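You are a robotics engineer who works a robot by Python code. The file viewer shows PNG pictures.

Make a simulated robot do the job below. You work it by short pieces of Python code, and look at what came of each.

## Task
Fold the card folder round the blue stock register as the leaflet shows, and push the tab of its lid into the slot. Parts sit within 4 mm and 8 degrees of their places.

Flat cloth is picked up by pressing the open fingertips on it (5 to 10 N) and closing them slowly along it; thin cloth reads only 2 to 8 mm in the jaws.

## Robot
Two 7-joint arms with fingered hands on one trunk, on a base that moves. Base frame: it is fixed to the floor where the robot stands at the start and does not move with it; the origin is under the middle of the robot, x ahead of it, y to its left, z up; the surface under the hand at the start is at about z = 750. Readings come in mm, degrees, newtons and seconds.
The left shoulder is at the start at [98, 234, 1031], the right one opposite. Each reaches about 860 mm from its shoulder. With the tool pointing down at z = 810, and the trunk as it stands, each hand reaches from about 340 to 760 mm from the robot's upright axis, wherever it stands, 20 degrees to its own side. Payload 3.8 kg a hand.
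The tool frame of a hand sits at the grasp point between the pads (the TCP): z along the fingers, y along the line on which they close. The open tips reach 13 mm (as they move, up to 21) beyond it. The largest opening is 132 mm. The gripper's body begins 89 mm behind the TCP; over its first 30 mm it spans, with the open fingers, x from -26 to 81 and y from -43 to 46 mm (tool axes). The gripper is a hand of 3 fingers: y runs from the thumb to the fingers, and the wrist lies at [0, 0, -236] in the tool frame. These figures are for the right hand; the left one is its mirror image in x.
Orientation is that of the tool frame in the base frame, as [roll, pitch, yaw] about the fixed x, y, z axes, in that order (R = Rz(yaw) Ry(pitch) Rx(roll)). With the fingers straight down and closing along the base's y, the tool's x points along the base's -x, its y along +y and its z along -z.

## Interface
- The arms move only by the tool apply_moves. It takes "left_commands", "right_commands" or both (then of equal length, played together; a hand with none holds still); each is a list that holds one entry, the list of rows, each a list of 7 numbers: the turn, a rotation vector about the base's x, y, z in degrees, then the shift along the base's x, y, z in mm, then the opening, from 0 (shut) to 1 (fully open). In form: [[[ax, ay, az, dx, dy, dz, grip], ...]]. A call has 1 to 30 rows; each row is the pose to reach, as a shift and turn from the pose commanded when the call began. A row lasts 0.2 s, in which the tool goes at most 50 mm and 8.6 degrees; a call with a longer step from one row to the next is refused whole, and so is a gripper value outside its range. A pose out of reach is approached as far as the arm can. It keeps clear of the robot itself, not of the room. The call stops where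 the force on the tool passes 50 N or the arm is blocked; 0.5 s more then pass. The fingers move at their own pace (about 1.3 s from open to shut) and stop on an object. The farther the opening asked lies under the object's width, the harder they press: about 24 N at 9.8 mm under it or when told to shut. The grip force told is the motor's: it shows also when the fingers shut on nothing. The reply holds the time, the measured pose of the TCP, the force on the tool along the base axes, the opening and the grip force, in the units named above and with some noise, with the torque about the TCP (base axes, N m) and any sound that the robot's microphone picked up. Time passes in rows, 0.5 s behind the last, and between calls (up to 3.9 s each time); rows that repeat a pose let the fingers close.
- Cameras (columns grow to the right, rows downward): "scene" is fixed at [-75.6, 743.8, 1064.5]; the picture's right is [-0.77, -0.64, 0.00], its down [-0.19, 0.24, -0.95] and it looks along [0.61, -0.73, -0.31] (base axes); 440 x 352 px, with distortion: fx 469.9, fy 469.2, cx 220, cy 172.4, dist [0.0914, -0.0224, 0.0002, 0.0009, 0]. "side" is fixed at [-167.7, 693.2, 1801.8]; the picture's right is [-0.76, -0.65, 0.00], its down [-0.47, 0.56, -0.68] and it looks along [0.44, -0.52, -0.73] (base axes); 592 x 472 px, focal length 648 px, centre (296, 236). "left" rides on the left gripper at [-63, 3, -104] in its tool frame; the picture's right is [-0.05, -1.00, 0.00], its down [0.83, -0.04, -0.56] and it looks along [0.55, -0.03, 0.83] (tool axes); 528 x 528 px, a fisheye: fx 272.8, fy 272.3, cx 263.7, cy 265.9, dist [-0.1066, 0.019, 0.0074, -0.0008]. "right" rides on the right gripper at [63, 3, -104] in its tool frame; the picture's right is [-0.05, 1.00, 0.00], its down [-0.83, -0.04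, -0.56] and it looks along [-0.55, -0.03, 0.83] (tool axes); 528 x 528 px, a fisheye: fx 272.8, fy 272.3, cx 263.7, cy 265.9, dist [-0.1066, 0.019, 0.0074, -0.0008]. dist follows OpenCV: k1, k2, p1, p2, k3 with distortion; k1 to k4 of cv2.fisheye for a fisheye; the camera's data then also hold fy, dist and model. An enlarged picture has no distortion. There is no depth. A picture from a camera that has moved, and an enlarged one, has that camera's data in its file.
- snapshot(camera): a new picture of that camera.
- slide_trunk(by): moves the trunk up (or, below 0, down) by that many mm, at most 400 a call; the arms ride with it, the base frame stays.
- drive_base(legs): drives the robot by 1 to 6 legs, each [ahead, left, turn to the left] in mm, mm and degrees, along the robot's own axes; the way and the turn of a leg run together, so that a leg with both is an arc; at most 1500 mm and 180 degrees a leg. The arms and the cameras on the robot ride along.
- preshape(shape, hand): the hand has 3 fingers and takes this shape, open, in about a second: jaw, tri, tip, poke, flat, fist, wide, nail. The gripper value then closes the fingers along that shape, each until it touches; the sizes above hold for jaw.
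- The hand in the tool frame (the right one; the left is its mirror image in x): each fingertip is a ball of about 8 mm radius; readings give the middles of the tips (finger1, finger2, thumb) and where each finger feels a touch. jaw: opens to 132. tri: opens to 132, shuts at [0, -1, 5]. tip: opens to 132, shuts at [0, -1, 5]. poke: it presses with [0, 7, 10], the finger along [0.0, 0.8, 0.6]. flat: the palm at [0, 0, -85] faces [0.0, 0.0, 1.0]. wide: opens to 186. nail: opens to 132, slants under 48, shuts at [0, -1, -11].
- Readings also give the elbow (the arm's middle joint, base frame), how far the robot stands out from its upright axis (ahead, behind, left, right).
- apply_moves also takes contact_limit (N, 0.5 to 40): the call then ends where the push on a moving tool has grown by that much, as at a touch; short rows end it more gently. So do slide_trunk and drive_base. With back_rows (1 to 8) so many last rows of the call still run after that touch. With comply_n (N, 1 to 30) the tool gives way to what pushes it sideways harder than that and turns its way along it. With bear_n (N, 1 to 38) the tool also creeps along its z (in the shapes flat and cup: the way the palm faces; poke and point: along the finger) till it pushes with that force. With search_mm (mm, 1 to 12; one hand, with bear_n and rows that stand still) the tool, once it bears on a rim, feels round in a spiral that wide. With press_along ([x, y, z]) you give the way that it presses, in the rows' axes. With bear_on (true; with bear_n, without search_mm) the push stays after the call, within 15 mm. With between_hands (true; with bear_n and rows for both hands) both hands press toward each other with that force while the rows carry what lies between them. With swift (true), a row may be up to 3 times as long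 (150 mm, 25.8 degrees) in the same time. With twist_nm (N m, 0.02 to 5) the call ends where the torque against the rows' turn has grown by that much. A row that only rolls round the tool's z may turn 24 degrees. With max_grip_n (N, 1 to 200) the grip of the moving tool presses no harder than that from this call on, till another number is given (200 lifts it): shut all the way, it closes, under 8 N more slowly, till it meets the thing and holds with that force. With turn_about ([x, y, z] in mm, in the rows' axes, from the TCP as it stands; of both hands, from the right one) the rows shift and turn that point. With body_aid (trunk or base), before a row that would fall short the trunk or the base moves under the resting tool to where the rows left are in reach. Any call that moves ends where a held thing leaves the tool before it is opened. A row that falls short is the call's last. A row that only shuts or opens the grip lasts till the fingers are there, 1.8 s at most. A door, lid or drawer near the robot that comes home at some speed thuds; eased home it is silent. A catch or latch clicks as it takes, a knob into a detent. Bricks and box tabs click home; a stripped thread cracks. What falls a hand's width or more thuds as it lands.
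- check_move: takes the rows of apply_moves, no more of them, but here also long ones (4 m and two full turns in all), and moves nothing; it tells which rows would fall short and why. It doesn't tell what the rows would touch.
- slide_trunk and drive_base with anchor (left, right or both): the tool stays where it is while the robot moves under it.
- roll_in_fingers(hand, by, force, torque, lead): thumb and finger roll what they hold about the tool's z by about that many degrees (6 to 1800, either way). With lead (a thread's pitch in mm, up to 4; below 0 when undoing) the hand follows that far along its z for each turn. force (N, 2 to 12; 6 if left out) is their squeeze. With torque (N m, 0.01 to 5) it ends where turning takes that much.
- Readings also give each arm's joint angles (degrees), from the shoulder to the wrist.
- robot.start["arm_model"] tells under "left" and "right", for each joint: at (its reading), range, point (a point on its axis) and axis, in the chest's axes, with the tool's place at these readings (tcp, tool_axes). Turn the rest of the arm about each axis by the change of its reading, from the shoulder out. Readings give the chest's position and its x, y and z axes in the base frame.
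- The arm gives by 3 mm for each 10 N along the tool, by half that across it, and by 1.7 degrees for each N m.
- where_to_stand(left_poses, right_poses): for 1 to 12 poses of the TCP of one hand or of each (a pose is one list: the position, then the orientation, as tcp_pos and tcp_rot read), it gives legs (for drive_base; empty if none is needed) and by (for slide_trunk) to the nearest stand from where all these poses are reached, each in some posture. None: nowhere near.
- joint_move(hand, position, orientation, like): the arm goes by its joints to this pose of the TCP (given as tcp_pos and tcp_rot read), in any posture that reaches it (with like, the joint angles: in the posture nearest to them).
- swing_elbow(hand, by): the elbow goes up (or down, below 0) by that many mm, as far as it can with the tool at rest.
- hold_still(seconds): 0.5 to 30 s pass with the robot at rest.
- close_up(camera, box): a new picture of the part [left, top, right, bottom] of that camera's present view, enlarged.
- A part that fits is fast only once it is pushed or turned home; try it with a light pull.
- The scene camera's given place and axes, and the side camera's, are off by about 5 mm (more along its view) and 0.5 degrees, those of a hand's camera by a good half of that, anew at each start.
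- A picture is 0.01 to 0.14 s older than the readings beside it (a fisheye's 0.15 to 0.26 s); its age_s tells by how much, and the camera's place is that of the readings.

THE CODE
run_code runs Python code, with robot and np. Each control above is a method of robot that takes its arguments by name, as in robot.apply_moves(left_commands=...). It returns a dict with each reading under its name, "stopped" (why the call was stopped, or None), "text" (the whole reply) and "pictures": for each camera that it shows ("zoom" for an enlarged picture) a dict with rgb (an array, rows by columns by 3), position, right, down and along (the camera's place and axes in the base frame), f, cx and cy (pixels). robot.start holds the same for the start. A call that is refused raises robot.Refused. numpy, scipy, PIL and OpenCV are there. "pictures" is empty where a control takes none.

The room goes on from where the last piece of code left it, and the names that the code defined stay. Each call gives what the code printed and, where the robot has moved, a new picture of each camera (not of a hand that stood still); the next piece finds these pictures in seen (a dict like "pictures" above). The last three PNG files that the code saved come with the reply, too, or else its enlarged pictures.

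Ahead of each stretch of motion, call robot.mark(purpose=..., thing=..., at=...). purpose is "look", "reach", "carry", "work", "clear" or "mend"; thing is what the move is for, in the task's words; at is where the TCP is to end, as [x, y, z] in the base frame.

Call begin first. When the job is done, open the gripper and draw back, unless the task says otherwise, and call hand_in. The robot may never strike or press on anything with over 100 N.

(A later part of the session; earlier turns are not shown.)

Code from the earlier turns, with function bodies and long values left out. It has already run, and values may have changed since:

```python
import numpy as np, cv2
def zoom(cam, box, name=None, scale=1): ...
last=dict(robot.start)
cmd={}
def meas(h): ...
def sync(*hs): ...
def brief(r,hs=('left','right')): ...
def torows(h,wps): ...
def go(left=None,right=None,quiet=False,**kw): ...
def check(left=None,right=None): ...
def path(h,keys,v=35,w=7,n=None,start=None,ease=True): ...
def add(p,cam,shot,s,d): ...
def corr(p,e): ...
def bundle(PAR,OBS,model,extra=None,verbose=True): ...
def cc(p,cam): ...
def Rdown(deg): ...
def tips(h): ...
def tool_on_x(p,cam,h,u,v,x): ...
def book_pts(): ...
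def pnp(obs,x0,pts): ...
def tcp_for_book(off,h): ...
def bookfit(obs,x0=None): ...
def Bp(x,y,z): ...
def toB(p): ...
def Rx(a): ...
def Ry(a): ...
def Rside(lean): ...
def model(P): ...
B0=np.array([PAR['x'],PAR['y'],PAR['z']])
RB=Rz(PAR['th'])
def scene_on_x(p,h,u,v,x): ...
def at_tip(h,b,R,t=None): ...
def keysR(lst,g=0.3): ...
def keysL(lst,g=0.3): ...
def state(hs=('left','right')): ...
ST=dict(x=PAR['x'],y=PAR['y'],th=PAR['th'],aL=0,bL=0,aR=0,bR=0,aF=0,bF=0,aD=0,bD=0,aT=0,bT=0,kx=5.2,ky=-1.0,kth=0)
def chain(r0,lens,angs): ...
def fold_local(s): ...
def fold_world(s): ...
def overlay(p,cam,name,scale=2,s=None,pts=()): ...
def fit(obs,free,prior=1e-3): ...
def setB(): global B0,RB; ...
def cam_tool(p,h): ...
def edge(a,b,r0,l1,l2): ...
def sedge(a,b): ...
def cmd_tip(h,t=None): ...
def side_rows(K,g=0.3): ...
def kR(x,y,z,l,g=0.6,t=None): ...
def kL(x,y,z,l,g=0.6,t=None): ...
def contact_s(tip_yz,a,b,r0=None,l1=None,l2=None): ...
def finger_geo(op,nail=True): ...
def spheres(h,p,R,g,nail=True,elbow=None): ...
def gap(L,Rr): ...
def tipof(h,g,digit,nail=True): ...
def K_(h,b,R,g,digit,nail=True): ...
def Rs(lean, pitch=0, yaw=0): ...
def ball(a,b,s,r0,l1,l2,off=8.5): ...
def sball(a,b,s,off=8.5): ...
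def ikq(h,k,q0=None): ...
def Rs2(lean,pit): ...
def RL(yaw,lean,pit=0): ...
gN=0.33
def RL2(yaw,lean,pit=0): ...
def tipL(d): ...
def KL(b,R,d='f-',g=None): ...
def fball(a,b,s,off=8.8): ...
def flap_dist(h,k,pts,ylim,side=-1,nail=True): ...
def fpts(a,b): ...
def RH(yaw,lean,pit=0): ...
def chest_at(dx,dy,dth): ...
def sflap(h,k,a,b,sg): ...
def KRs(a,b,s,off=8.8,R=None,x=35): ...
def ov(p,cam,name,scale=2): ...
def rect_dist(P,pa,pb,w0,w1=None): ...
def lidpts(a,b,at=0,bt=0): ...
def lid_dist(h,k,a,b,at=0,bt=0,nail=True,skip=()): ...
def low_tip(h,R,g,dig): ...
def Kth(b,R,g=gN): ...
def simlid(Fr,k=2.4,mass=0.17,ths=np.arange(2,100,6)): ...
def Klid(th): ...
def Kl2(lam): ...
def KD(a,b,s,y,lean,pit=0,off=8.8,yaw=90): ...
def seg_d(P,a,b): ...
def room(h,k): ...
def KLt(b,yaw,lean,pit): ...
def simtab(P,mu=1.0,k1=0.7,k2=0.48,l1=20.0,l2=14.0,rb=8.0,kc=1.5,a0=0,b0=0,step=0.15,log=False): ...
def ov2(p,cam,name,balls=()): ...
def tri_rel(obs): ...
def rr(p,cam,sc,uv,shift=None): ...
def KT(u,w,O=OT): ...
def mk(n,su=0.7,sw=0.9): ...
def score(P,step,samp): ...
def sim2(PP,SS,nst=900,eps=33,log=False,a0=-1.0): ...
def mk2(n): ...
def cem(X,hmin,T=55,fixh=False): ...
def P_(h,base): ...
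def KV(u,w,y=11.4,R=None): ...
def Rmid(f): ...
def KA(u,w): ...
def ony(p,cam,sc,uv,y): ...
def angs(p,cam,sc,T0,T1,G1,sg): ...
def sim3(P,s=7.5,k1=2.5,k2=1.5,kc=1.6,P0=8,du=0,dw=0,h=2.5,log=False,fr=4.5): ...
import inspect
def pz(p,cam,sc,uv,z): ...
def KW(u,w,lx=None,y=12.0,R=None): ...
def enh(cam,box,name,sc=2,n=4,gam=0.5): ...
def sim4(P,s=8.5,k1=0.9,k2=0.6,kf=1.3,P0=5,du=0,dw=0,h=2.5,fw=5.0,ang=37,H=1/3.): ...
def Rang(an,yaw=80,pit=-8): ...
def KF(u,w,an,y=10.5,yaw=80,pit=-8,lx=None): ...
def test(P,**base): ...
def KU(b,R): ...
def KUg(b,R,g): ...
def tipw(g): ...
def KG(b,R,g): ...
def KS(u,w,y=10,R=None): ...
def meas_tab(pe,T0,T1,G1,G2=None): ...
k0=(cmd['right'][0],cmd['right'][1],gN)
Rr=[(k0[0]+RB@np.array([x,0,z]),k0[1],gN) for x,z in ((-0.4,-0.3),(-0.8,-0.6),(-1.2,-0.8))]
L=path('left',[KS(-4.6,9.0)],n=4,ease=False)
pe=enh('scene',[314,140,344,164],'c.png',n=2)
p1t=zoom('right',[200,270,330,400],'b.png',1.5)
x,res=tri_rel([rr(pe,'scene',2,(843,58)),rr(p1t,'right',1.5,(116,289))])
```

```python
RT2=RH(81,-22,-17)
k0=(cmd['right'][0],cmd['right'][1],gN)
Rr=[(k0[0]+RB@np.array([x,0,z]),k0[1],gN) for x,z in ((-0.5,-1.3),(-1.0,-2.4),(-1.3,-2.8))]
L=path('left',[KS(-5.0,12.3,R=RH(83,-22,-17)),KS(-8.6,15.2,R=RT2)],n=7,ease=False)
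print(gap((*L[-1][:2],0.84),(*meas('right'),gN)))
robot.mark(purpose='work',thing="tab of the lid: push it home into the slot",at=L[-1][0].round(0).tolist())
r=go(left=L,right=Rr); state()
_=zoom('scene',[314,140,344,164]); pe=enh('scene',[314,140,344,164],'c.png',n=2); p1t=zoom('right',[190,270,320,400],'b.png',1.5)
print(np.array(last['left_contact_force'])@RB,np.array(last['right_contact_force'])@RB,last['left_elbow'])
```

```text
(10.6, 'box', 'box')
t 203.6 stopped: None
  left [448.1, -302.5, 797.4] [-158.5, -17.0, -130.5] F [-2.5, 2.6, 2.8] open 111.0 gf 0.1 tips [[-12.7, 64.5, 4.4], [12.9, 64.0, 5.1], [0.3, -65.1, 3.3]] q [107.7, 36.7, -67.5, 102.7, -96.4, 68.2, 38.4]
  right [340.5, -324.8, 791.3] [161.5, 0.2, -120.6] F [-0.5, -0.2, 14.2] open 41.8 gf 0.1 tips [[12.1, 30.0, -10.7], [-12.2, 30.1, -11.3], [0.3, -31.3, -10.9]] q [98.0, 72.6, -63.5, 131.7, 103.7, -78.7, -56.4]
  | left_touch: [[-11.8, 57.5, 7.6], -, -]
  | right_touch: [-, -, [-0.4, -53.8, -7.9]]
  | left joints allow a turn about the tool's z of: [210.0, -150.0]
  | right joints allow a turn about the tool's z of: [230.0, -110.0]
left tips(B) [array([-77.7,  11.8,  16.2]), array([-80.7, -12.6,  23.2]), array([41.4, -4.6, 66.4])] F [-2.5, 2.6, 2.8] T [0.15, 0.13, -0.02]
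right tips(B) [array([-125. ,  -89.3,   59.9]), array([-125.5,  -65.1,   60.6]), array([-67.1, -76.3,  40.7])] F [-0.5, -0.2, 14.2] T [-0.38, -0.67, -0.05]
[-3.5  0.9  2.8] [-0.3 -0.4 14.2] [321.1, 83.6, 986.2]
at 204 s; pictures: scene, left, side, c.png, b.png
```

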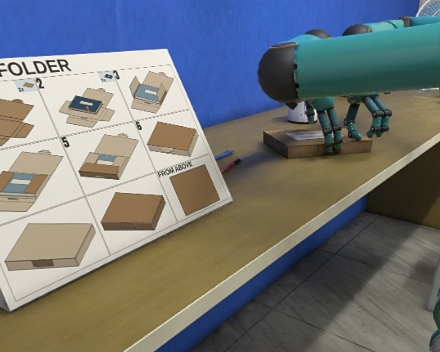

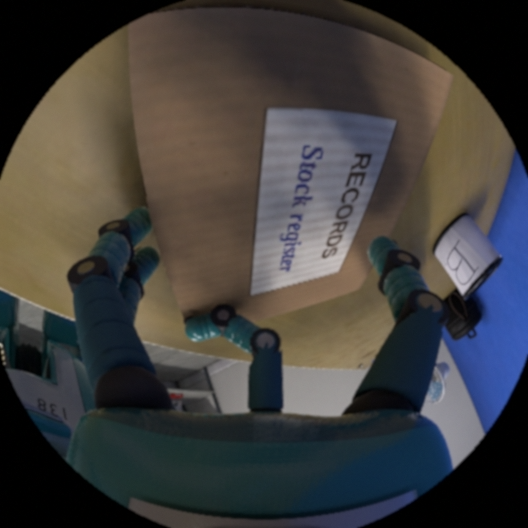

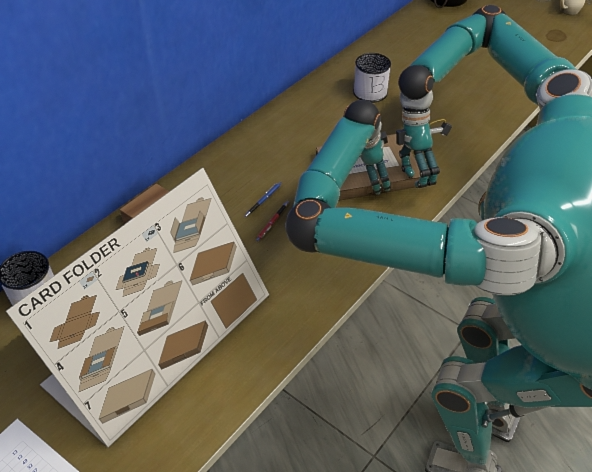

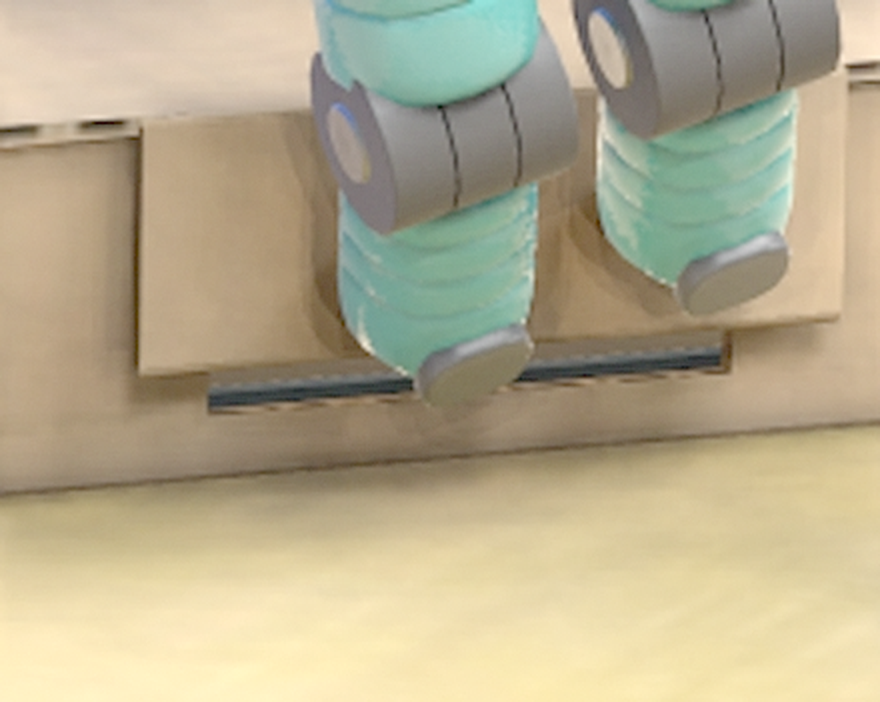

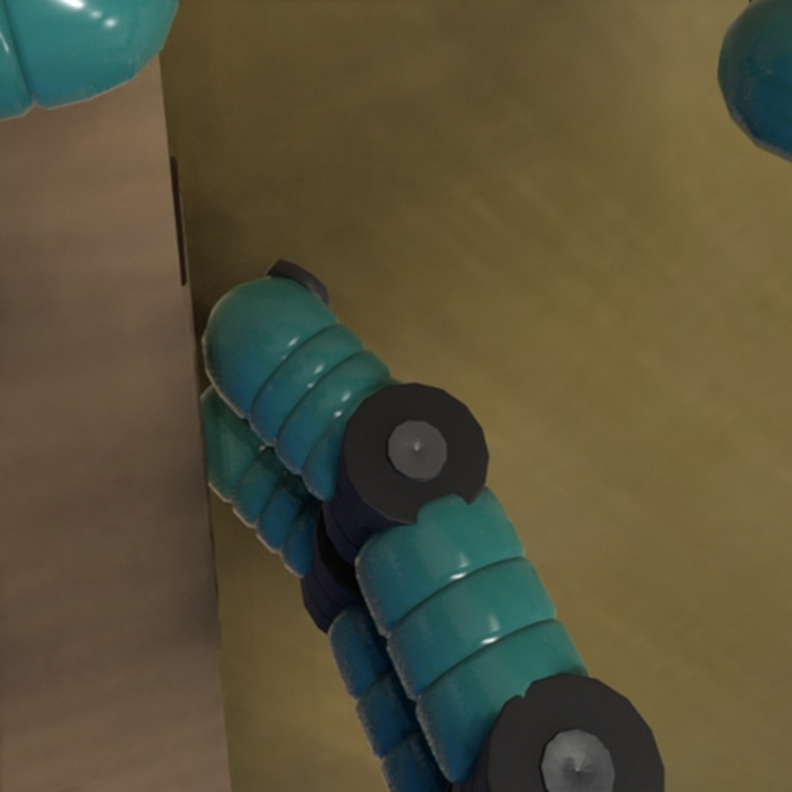

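```python
L=path('left',[KS(-12.6,15.0,R=RT2)],n=5,ease=False)
r=go(left=L); state()
_=zoom('scene',[314,140,344,164]); pe=enh('scene',[314,140,344,164],'c.png',n=2); p1t=zoom('right',[190,270,320,400],'b.png',1.5)
print(np.array(last['left_contact_force'])@RB,np.array(last['right_contact_force'])@RB,last['left_elbow']); print([k for k in r if k not in ('pictures','text')])
```

```text
t 205.1 stopped: None
  left [451.4, -304.8, 796.8] [-158.9, -17.2, -130.4] F [-5.7, 3.0, 2.6] open 113.8 gf 0.0 tips [[-11.6, 65.9, 4.7], [11.9, 65.3, 4.4], [0.3, -65.1, 3.3]] q [107.9, 36.1, -67.5, 101.4, -96.0, 68.3, 37.8]
  | left_touch: [[-11.6, 60.5, 7.0], [10.7, 59.0, 8.5], -]
  | right_touch: [-, -, [-0.7, -53.9, -7.6]]
  | left joints allow a turn about the tool's z of: [210.0, -160.0]
  | heard: click
left tips(B) [array([-75.2,  10.5,  15.5]), array([-78.1, -11.7,  22.9]), array([45.6, -4.8, 65.3])] F [-5.7, 3.0, 2.6] T [0.25, 0.3, 0.08]
right tips(B) [array([-125.2,  -89.3,   59.9]), array([-125.6,  -65. ,   60.6]), array([-67.2, -76.2,  40.7])] F [0.0, -1.0, 13.6] T [-0.42, -0.67, 0.0]
[-6.4 -0.5  2.6] [ 0.5 -0.8 13.6] [324.9, 81.7, 980.5]
['stopped', 'clock', 'left_tcp_pos', 'left_tcp_rot', 'left_contact_force', 'left_ft_torque', 'left_opening', 'left_grip_force', 'left_shape', 'left_fingertips', 'left_touch', 'left_joint angles', 'left_elbow', 'right_tcp_pos', 'right_tcp_rot', 'right_contact_force', 'right_ft_torque', 'right_opening', 'right_grip_force', 'right_shape', 'right_fingertips', 'right_touch', 'right_joint angles', 'right_elbow', "left joints allow a turn about the tool's z of", 'trunk travel left (down, up)', 'robot x, y, heading', 'stands out', 'chest position', 'chest axes', 'heard']
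at 205 s; pictures: scene, left, side, c.png, b.png
```

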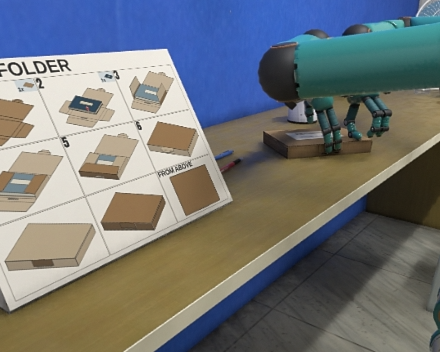

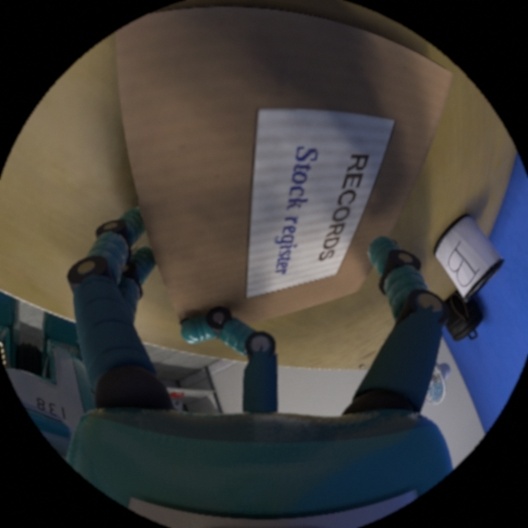

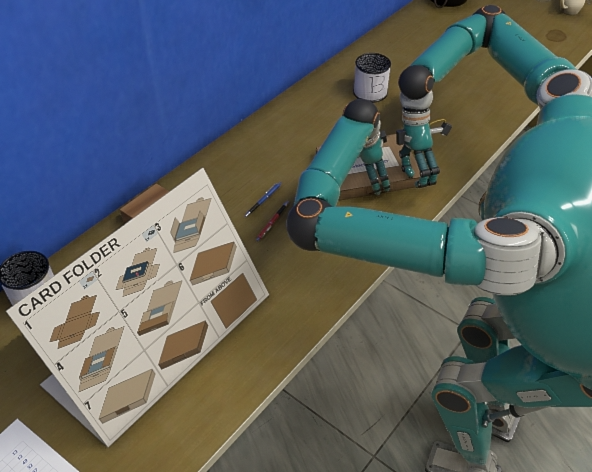

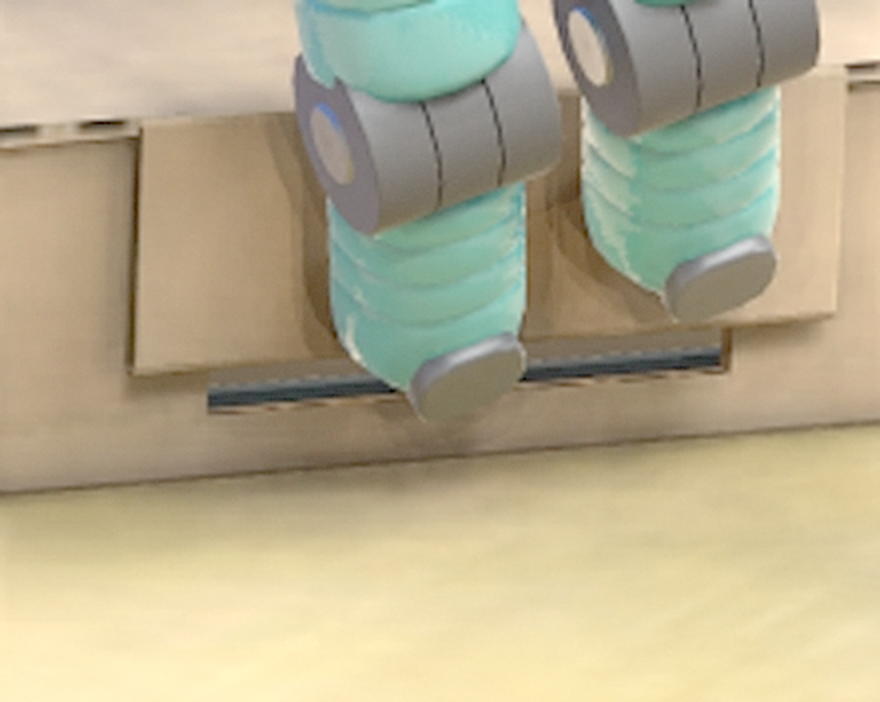

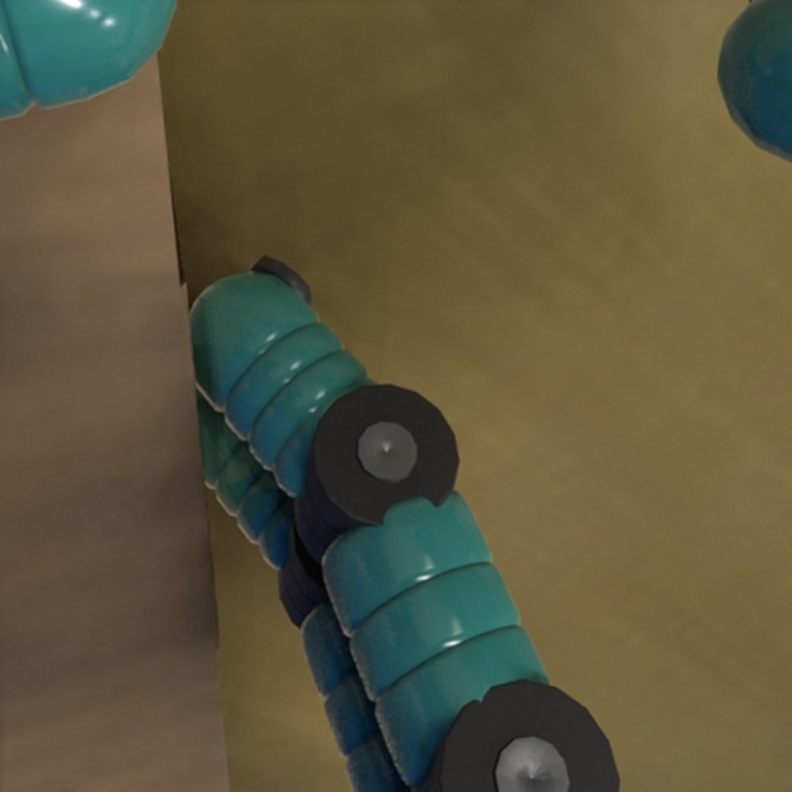

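```python
L=path('left',[KS(-4,14.5,R=RT2),KS(14,6,y=22,R=RT2)],n=6)
robot.mark(purpose='clear',thing="tab of the lid",at=L[-1][0].round(0).tolist())
r=go(left=L); state()
_=zoom('scene',[314,140,344,164]); pe=enh('scene',[314,140,344,164],'c.png',n=2); p1t=zoom('right',[190,270,320,400],'b.png',1.5); p1c=zoom('right',[150,140,240,230],'a.png',1.5)
print(np.array(last['left_contact_force'])@RB,np.array(last['right_contact_force'])@RB,last['left_elbow'])
```

```text
t 206.6 stopped: None
  left [436.8, -280.9, 807.6] [-157.8, -17.0, -130.8] F [0.1, -0.5, 0.7] open 111.0 gf 0.0 tips [[-11.9, 63.3, 5.9], [12.3, 63.8, 4.8], [0.3, -65.1, 3.3]] q [106.8, 41.0, -66.2, 107.7, -95.8, 68.5, 39.0]
  | right_touch: [-, -, [-0.3, -53.8, -7.8]]
  | left joints allow a turn about the tool's z of: [210.0, -130.0]
left tips(B) [array([-96.8,  23. ,  25. ]), array([-101.2,    0.5,   32.9]), array([20.2,  7.7, 77.3])] F [0.1, -0.5, 0.7] T [-0.01, -0.04, 0.01]
right tips(B) [array([-125. ,  -89.3,   59.9]), array([-125.4,  -65. ,   60.6]), array([-67. , -76.2,  40.7])] F [-1.2, -0.6, 14.9] T [-0.41, -0.69, -0.07]
[ 0.3 -0.4  0.7] [-0.7 -1.1 14.9] [312.8, 106.1, 986.8]
at 207 s; pictures: scene, left, side, c.png, b.png, a.png
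```

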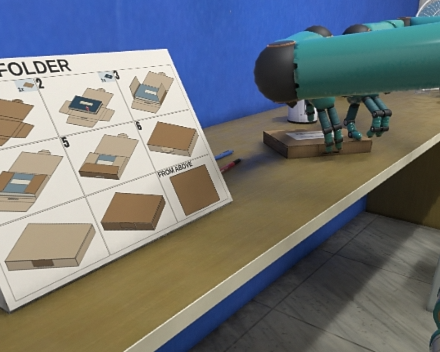

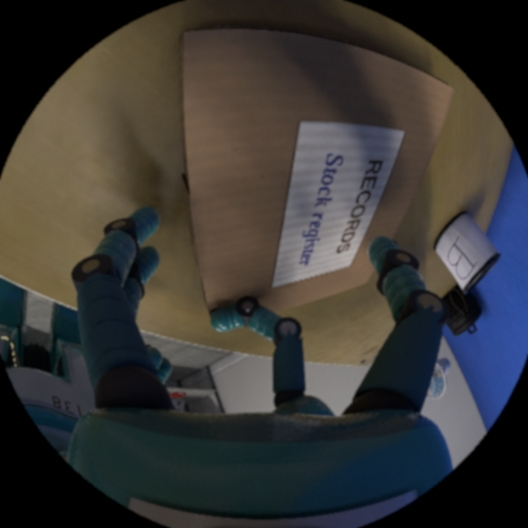

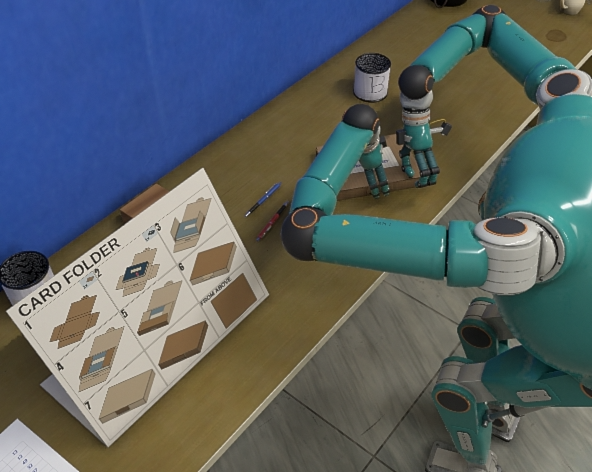

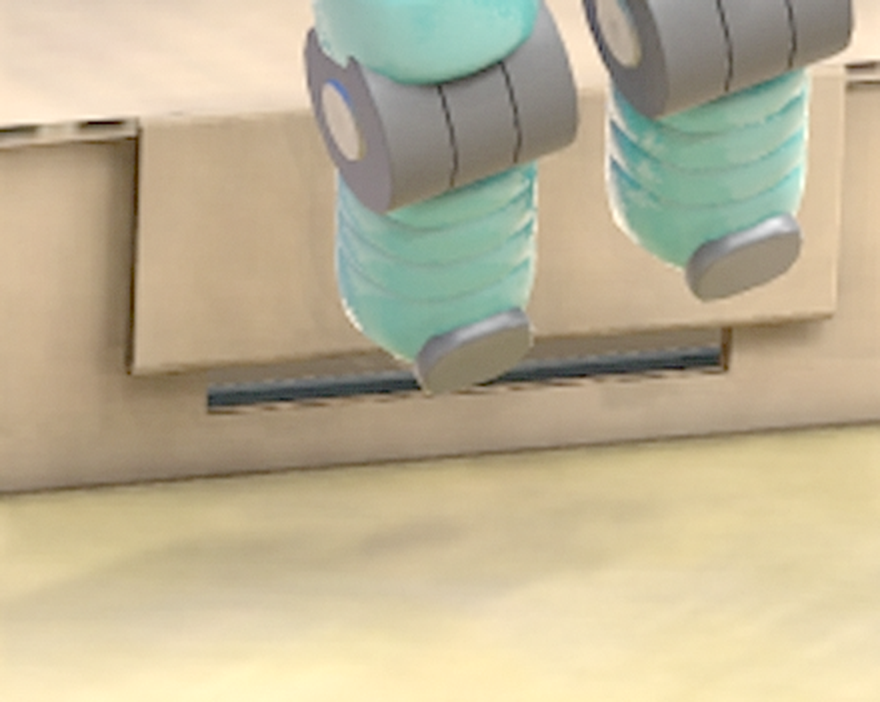

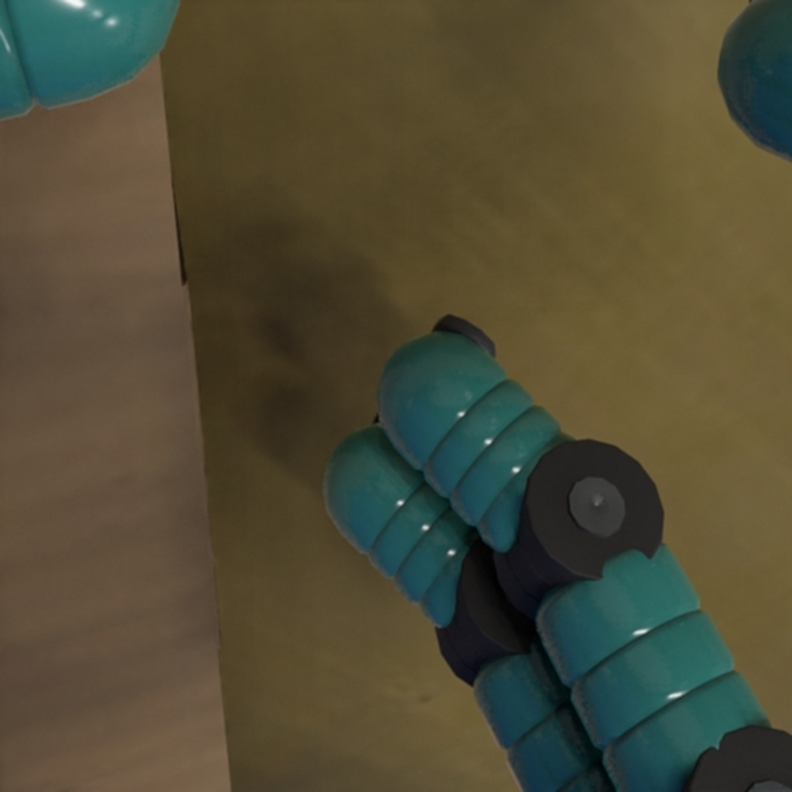

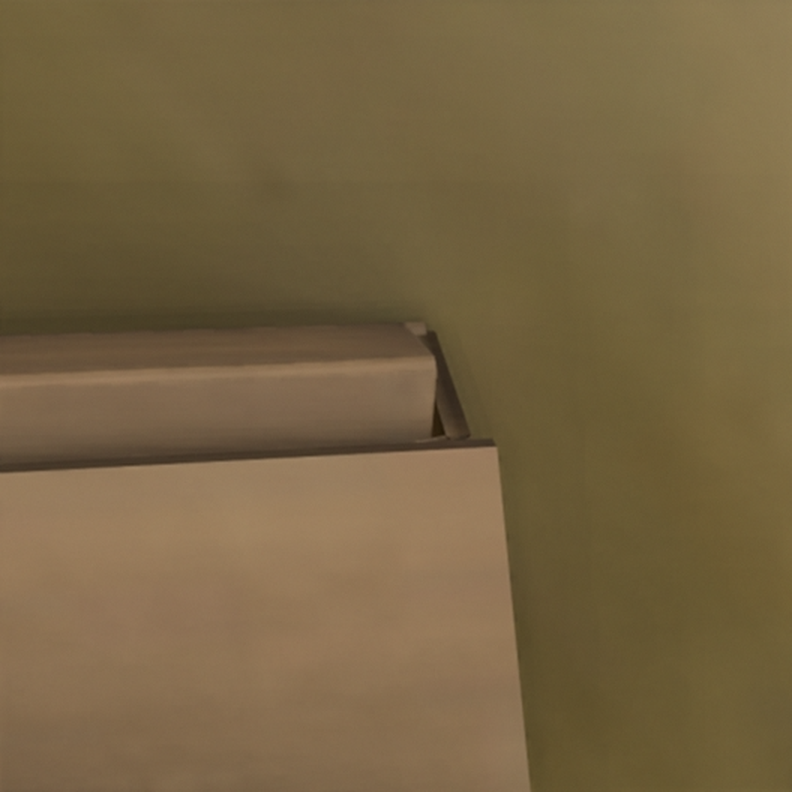

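```python
pR=enh('scene',[364,138,380,154],'a.png',n=3); pL=enh('scene',[278,141,298,161],'b.png',n=3)
pC=enh('right',[180,165,220,205],'c.png',sc=1.5,n=3,gam=0.8)
print(pR['rgb'].shape,pL['rgb'].shape)
```

```text
(351, 440, 3) (351, 440, 3)
at 207 s; pictures: a.png, b.png, c.png
```

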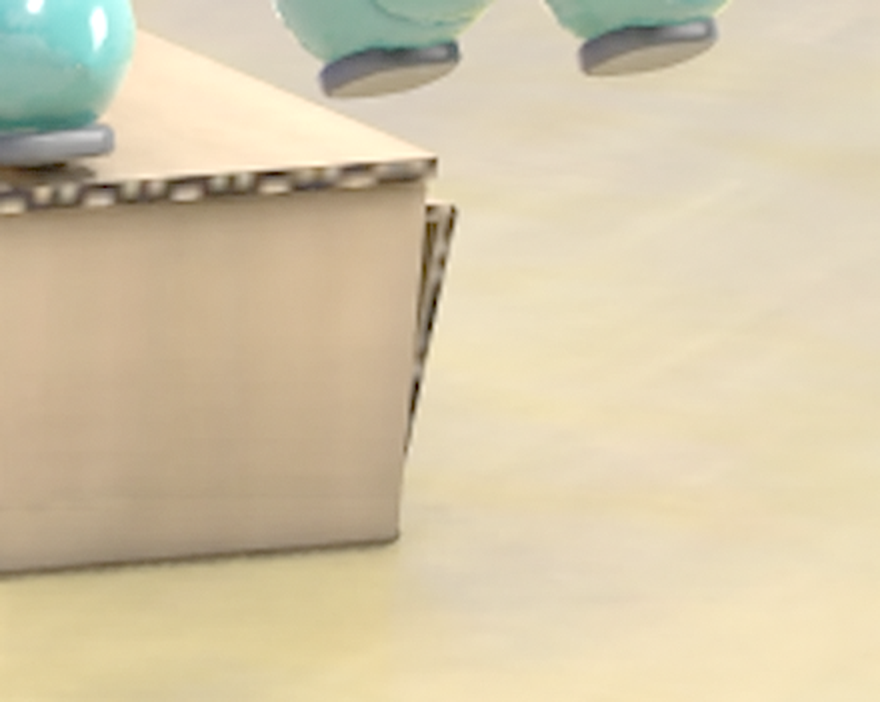

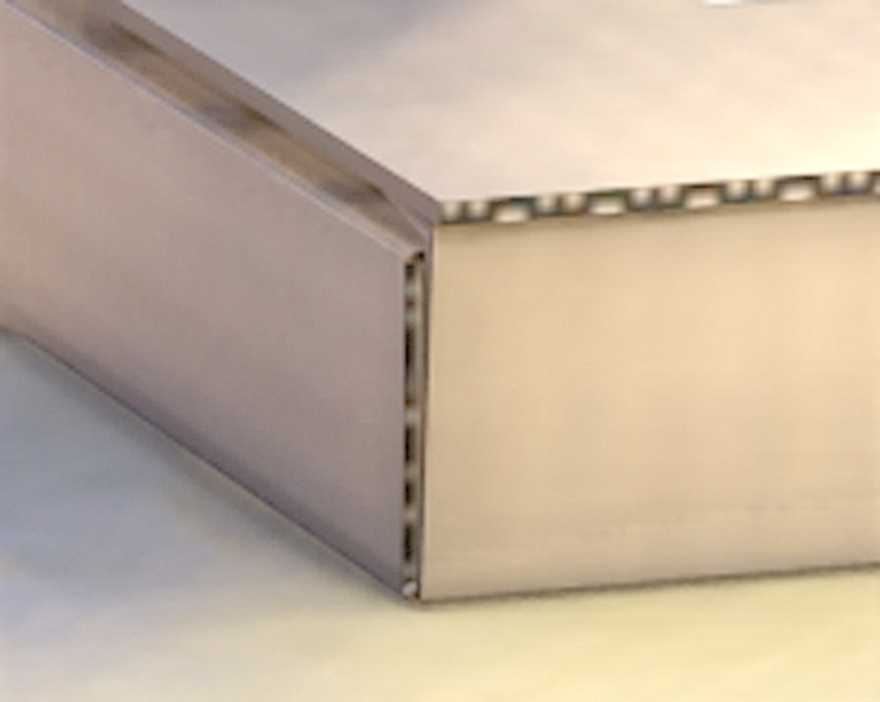

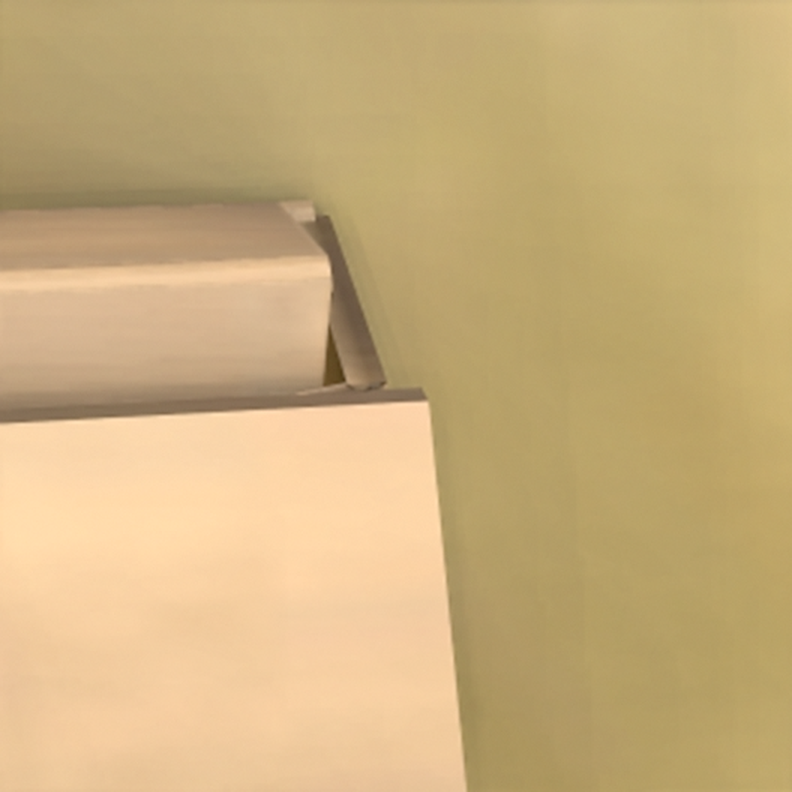

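```python
p1l=zoom('left',[150,10,250,110],'a.png',1.5); p2l=zoom('left',[400,40,500,140],'b.png',1.5); p2r=zoom('right',[0,150,120,270],'c.png',1.5)
print('FR lid (right cam)',pz(pC,'right',1.5,(429,402),31.0))
print('scene lid FL',pz(pL,'scene',2,(442,201),31.0),'FR',pz(pR,'scene',2,(437,158),31.0))
x,res=tri_rel([rr(pR,'scene',2,(437,158)),rr(pC,'right',1.5,(429,402))]); print('lid FR',toB(x).round(1),res)
x,res=tri_rel([rr(pR,'scene',2,(457,208)),rr(pC,'right',1.5,(330,258))]); print('side top',toB(x).round(1),res)
x,res=tri_rel([rr(pR,'scene',2,(398,538)),rr(pC,'right',1.5,(330,217))]); print('front wall bottom',toB(x).round(1),res)
print('side bottom',pz(pC,'right',1.5,(279,203),0))
```

```text
FR lid (right cam) [ -77.4 -108.6   31. ]
scene lid FL [-59.9 109.9  31. ] FR [ -75.1 -109.2   31. ]
lid FR [ -77.  -108.3   31.4] [0.5, 0.5]
side top [ -74.8 -112.5   26.4] [0.5, 0.5]
front wall bottom [ -76.5 -108.5    0.2] [0.4, 0.4]
side bottom [ -74.8 -109.6    0. ]
at 207 s; pictures: a.png, b.png, c.png
```

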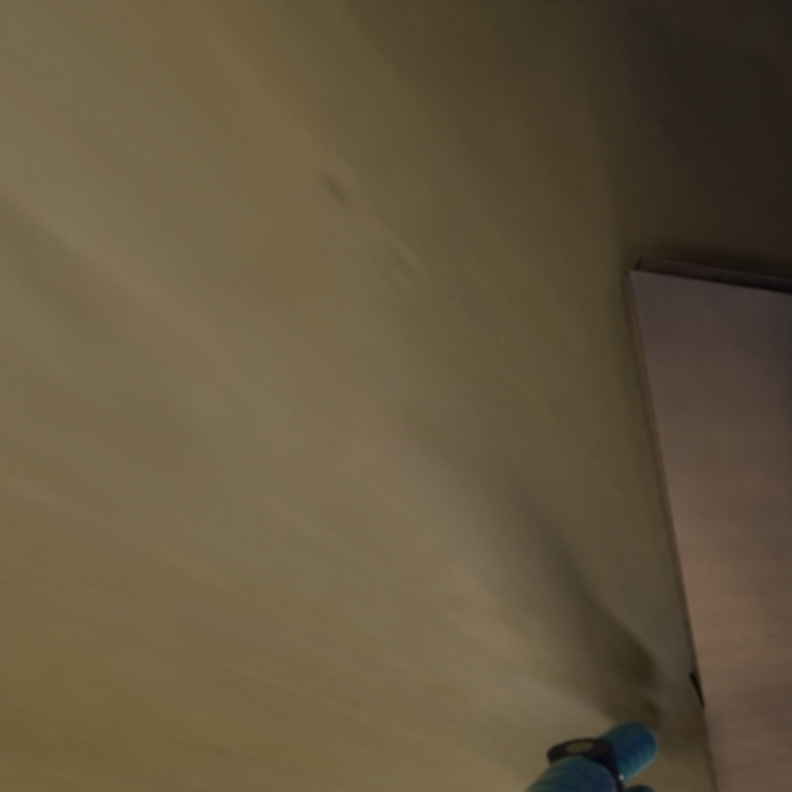

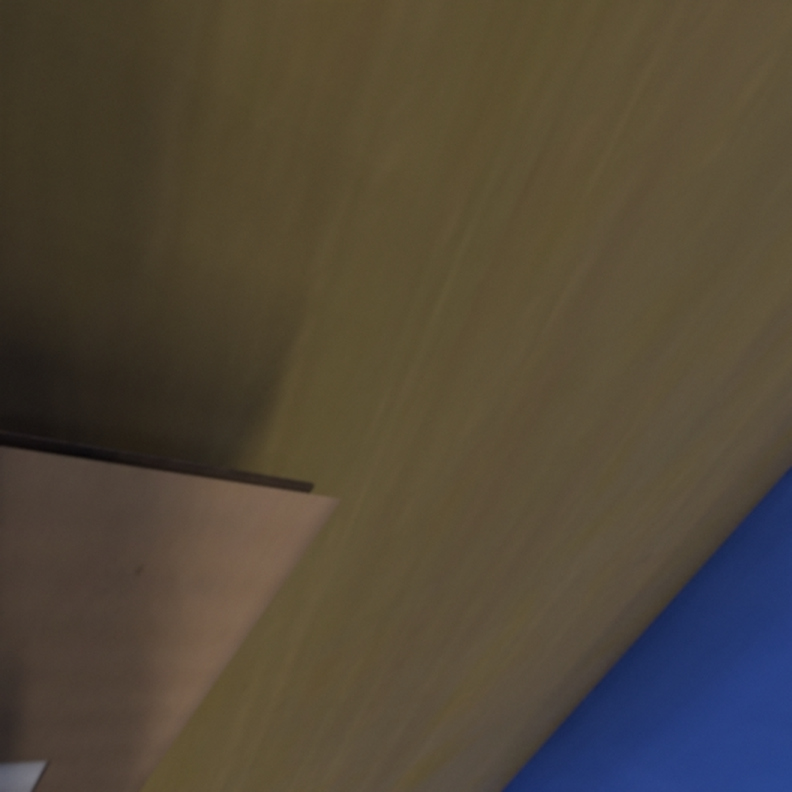

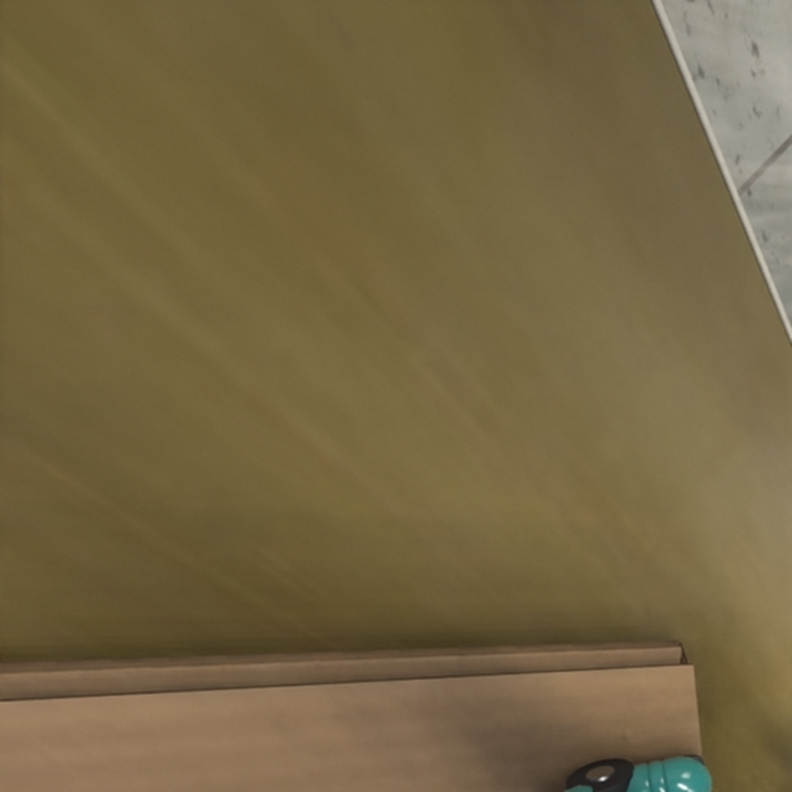

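```python
FL=pz(p1l,'left',1.5,(630,270),31.0); RL=pz(p2l,'left',1.5,(338,498),32.0); FR=np.array([-77.2,-108.4,31])
print(FL,RL,'left wall top',pz(p1l,'left',1.5,(640,259),27.0),pz(p2l,'left',1.5,(313,485),27.0))
x,res=tri_rel([rr(pL,'scene',2,(442,201)),rr(p1l,'left',1.5,(630,270))]); print('lid FL',toB(x).round(1),res)
print('right edge',pz(p2r,'right',1.5,(0,702),31.5),pz(p2r,'right',1.5,(693,666),31.0))
from scipy.optimize import least_squares
obs=[(FL,(-82.8,110.3)),(RL,(83,110.3)),(FR,(-82.8,-110.3))]
def f(v):
    c,s=np.cos(np.radians(v[2])),np.sin(np.radians(v[2]))
    return np.concatenate([np.array([v[0]+c*m[0]-s*m[1],v[1]+s*m[0]+c*m[1]])-o[:2] for o,m in obs])
sol=least_squares(f,[0,0,0]); print(sol.x,sol.fun.round(1))
```

```text
[-62.9 113.1  31. ] [100.6 102.3  32. ] left wall top [-60.7 114.2  27. ] [ 98.9 103.7  27. ]
lid FL [-63.3 112.4  32.1] [0.7, 0.7]
right edge [  51.3 -117.    31.5] [ -77.3 -108.3   31. ]
[12.1 -2.7 -3.5] [-1.  -0.7  1.   0.1 -0.1  0.6]
at 207 s; pictures: none, as the robot has not moved
```

```python
o_=B0+RB@np.array([12.1,-2.7,0]); ST['x'],ST['y'],ST['th']=float(o_[0]),float(o_[1]),-31.8-3.6; setB(); state()
TU=np.array([12,63.8,5.3]); TH=np.array([0,-65,4.0])
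def KUw(b,R): return (Bp(*b)-R@TU,R,0.6)
RB_=RH(84.8,0.8,-10)
Lk=[KUw((-112,55,36),RH(85,-16,-15)),KUw((-96,118,36),RH(85,-8,-12)),KUw((-70,127,24),RH(84.8,-1,-10)),KUw((-64,121,14),RB_)]
L=path('left',Lk,v=18,w=5,n=13)
RN=RH(90,20,24); THr=np.array([0,-47.9,4.5])
def KRt(b,R): return (Bp(*b)-R@THr,R,0.6)
k1=(cmd['right'][0]+RB@np.array([4,-8,26]),RH(92,20,3),gN)
Rk=[k1,KRt((-22,-126,50),RH(90,20,17)),KRt((-2,-129,27),RN),KRt((0,-125.5,21),RN)]
Rr=path('right',Rk,v=14,w=5,n=13)
for a,b in zip(L,Rr):
    print(toB(a[0]+a[1]@TU).round(0),toB(a[0]+a[1]@(TU*[-1,1,1])).round(0),toB(a[0]+a[1]@TH).round(0),room('left',(a[0],a[1],0.84))['pen'],'|',toB(b[0]+b[1]@tipof('right',b[2],'th')).round(0),round(b[2],2),room('right',b),gap((a[0],a[1],0.84),b)[0])
check(left=L,right=Rr); print(ikq('right',Rk[-1]),ikq('left',Lk[-1]))
```

```text
left tips(B) [array([-110.3,   18.8,   25. ]), array([-113.3,   -3.9,   32.9]), array([ 7.4, 10.9, 77.3])] F [0.1, -0.5, 0.7] T [-0.01, -0.04, 0.01]
right tips(B) [array([-131.3,  -95. ,   59.9]), array([-133.3,  -70.8,   60.6]), array([-74.3, -78.3,  40.7])] F [-1.2, -0.6, 14.9] T [-0.41, -0.69, -0.07]
[-112.   -1.   31.] [-109.   22.   24.] [10. 13. 74.] 139.4 | [-76. -78.  39.] 0.33 {'pen': 263.3, 'table': 30.9, 'box': -1.7, 'box_oth': -1.3} 28.9
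[-113.   10.   32.] [-111.   33.   25.] [ 9. 24. 73.] 134.0 | [-75. -80.  49.] 0.33 {'pen': 271.1, 'table': 40.3, 'box': 7.7, 'box_oth': 8.2} 41.5
[-113.   26.   34.] [-111.   49.   27.] [10. 39. 72.] 127.0 | [-73. -85.  59.] 0.33 {'pen': 280.8, 'table': 51.1, 'box': 18.5, 'box_oth': 18.9} 61.8
[-113.   43.   35.] [-111.   66.   29.] [11. 54. 70.] 121.2 | [-68. -90.  63.] 0.36 {'pen': 287.3, 'table': 54.7, 'box': 22.1, 'box_oth': 22.5} 85.0
[-112.   59.   36.] [-110.   82.   30.] [13. 68. 68.] 116.7 | [-63. -97.  49.] 0.41 {'pen': 293.5, 'table': 41.1, 'box': 8.5, 'box_oth': 24.4} 112.5
[-110.   76.   37.] [-108.   99.   31.] [16. 85. 65.] 107.8 | [ -52. -106.   50.] 0.46 {'pen': 303.0, 'table': 42.1, 'box': 9.5, 'box_oth': 25.4} 143.5
[-107.   94.   37.] [-105.  117.   32.] [ 20. 101.  61.] 91.0 | [ -39. -115.   51.] 0.52 {'pen': 313.0, 'table': 42.5, 'box': 10.3, 'box_oth': 26.5} 174.9
[-102.  110.   37.] [-100.  133.   32.] [ 25. 115.  56.] 75.7 | [ -28. -123.   50.] 0.57 {'pen': 321.5, 'table': 42.2, 'box': 13.1, 'box_oth': 29.0} 201.7
[-94. 120.  36.] [-92. 143.  31.] [ 35. 124.  51.] 63.2 | [ -19. -128.   49.] 0.6 {'pen': 326.7, 'table': 40.8, 'box': 14.8, 'box_oth': 30.2} 219.3
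[-80. 126.  31.] [-78. 150.  27.] [ 49. 128.  39.] 51.1 | [ -11. -130.   41.] 0.6 {'pen': 329.3, 'table': 32.5, 'box': 12.2, 'box_oth': 25.6} 230.2
[-70. 127.  24.] [-68. 150.  19.] [ 60. 128.  25.] 46.0 | [  -3. -130.   30.] 0.6 {'pen': 329.0, 'table': 21.6, 'box': 9.9, 'box_oth': 18.9} 232.8
[-65. 123.  17.] [-63. 146.  12.] [ 64. 123.  15.] 48.1 | [  -1. -127.   23.] 0.6 {'pen': 326.2, 'table': 15.1, 'box': 7.0, 'box_oth': 13.6} 227.1
[-64. 121.  14.] [-62. 145.  10.] [ 65. 121.  11.] 49.3 | [  -0. -126.   21.] 0.6 {'pen': 324.6, 'table': 12.9, 'box': 5.5, 'box_oth': 11.5} 223.8
every row is in reach
left fingertips at the last pose, as now bent (base frame): [[508.0, -166.0, 760.0], [492.0, -183.0, 766.0], [598.0, -259.0, 763.0]]
right fingertips at the last pose, as now bent (base frame): [[331.0, -407.0, 805.0], [344.0, -389.0, 814.0], [389.0, -424.0, 790.0]]
(array([ 29.,  78.,   5., 140.,  96., -74., -80.]), np.float64(0.0), np.float64(0.0), array([  37., -224.,  243.])) (array([114.,  23., -70.,  55., -87.,  91.,   4.]), np.float64(0.0), np.float64(0.0), array([  8., 168., 249.]))
at 207 s; pictures: scene, side
```

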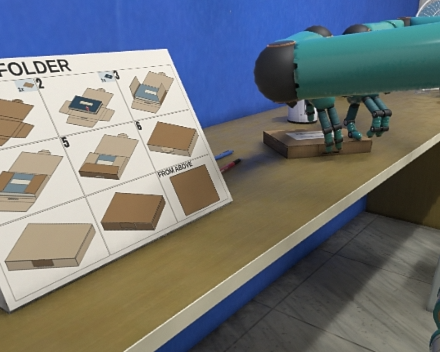

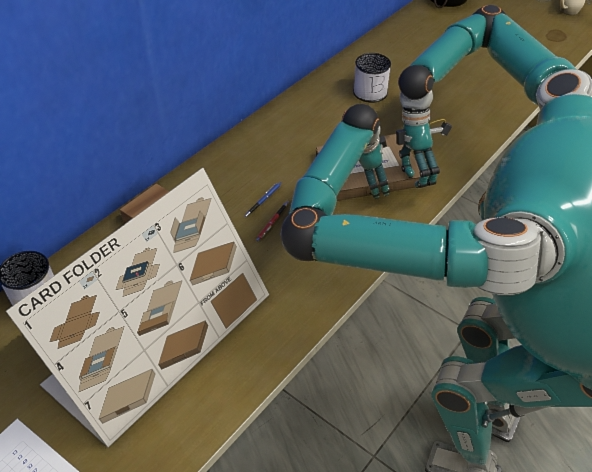

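```python
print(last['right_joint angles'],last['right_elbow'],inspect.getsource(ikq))
for x in (0,25,45):
  for yaw,lean,pit in [(90,20,24),(90,20,16),(90,30,18),(75,25,14),(60,25,8),(45,20,5)]:
    k=KRt((x,-118,21),RH(yaw,lean,pit)); q=ikq('right',k)
    print(x,(yaw,lean,pit),q[0],q[1],q[2],toB(k[0]+k[1]@np.array([-12,47.9,5])).round(0),toB(k[0]+k[1]@np.array([0,-58.5,-14.6])).round(0))
```

```text
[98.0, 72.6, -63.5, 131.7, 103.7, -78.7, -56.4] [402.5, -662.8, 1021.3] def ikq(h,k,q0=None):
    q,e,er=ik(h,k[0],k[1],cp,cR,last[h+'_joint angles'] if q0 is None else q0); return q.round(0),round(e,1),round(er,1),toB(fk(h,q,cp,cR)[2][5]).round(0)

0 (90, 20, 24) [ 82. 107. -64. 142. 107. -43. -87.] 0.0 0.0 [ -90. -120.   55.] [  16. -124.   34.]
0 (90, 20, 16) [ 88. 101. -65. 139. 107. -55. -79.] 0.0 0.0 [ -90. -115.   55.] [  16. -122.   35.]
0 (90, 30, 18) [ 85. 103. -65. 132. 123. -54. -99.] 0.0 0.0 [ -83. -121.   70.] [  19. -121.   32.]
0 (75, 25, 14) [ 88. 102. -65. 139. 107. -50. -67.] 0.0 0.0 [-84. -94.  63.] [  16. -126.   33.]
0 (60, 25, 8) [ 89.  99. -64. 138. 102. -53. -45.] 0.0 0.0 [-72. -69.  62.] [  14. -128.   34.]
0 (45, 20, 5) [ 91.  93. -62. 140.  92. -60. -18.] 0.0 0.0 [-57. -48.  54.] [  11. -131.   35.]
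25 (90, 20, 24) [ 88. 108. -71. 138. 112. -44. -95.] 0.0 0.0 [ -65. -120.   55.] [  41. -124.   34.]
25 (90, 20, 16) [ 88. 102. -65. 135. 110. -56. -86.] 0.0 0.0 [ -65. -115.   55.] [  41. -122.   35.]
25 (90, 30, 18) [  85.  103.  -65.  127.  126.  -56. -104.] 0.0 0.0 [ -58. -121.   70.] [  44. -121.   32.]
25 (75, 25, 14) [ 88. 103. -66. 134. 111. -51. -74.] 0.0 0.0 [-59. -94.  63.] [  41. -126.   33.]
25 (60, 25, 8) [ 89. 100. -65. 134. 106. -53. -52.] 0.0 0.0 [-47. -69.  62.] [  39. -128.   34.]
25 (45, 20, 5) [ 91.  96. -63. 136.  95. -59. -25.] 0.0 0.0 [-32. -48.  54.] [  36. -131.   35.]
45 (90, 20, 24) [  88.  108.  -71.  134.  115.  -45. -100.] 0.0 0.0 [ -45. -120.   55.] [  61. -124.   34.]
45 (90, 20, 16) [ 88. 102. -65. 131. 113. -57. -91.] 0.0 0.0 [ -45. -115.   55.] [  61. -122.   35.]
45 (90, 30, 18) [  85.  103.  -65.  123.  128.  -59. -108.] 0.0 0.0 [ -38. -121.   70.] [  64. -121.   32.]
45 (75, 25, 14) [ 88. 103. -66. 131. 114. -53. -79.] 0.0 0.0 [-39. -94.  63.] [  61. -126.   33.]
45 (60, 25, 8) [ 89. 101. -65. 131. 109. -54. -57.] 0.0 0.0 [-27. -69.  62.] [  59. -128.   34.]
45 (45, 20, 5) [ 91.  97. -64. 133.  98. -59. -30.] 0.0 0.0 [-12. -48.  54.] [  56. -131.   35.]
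at 207 s; pictures: none, as the robot has not moved
```

```python
RN=RH(76,25,14)
k1=(cmd['right'][0]+RB@np.array([5,-7,26]),RH(91,20,2),gN)
Rk=[k1,KRt((-8,-125,51),RH(83,23,10)),KRt((19,-129,28),RN),KRt((22,-125.5,21),RN)]
Rr=path('right',Rk,v=14,w=5,n=13)
for b in Rr: print(toB(b[0]+b[1]@tipof('right',b[2],'th')).round(0),round(b[2],2),room('right',b)['box'])
check(left=L,right=Rr)
robot.mark(purpose='mend',thing="card folder's right side wall, which leans out: one hand to each side",at=Rr[-1][0].round(0).tolist())
r=go(left=L,right=Rr); state()
p1s=zoom('scene',[245,108,380,178],'b.png',2); pR=enh('scene',[364,138,380,154],'a.png',n=2)
print(np.array(last['left_contact_force'])@RB,np.array(last['right_contact_force'])@RB,last['left_elbow'],last['right_elbow'])
```

```text
[-76. -78.  39.] 0.33 -1.5
[-74. -80.  49.] 0.33 8.5
[-72. -85.  60.] 0.33 19.5
[-70. -91.  49.] 0.37 8.0
[-58. -99.  51.] 0.42 10.0
[ -43. -108.   52.] 0.47 11.3
[ -28. -116.   52.] 0.53 12.2
[ -13. -123.   52.] 0.58 14.1
[  -2. -127.   49.] 0.6 14.7
[   9. -130.   41.] 0.6 11.9
[  18. -130.   30.] 0.6 9.7
[  21. -127.   24.] 0.6 6.9
[  22. -126.   21.] 0.6 5.5
every row is in reach
left fingertips at the last pose, as now bent (base frame): [[508.0, -166.0, 760.0], [492.0, -183.0, 766.0], [598.0, -259.0, 763.0]]
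right fingertips at the last pose, as now bent (base frame): [[361.0, -403.0, 814.0], [379.0, -387.0, 820.0], [410.0, -433.0, 792.0]]
t 209.8 stopped: None
  left [549.3, -215.6, 767.8] [179.1, -10.2, -130.9] F [-0.6, -0.1, 0.3] open 111.6 gf 0.1 tips [[-13.0, 63.9, 6.2], [12.3, 63.8, 4.8], [0.3, -65.1, 3.3]] q [115.8, 23.2, -72.9, 55.3, -84.4, 89.3, 3.2]
  right [389.5, -408.4, 794.6] [155.0, 14.1, -139.6] F [-0.7, 0.7, -0.6] open 79.2 gf 0.1 tips [[12.6, 47.2, 4.6], [-11.5, 48.3, 5.2], [-0.2, -48.5, 4.4]] q [79.8, 104.1, -58.0, 135.1, 112.1, -51.5, -75.6]
  | left joints allow a turn about the tool's z of: [170.0, -170.0]
  | right joints allow a turn about the tool's z of: [240.0, -90.0]
left tips(B) [array([-63.1, 147.1,   9.4]), array([-65.3, 122.5,  15.2]), array([ 64.1, 121.8,  12.6])] F [-0.6, -0.1, 0.3] T [0.0, -0.03, 0.0]
right tips(B) [array([ -66.4, -125.2,   55.8]), array([ -61.9, -102.2,   61.6]), array([  23.2, -125. ,   19.9])] F [-0.7, 0.7, -0.6] T [0.01, 0.0, -0.02]
[-0.4 -0.4  0.3] [-1.   0.2 -0.6] [345.4, -0.1, 1006.1] [276.0, -773.8, 1083.0]
at 210 s; pictures: scene, right, left, side, b.png, a.png
```

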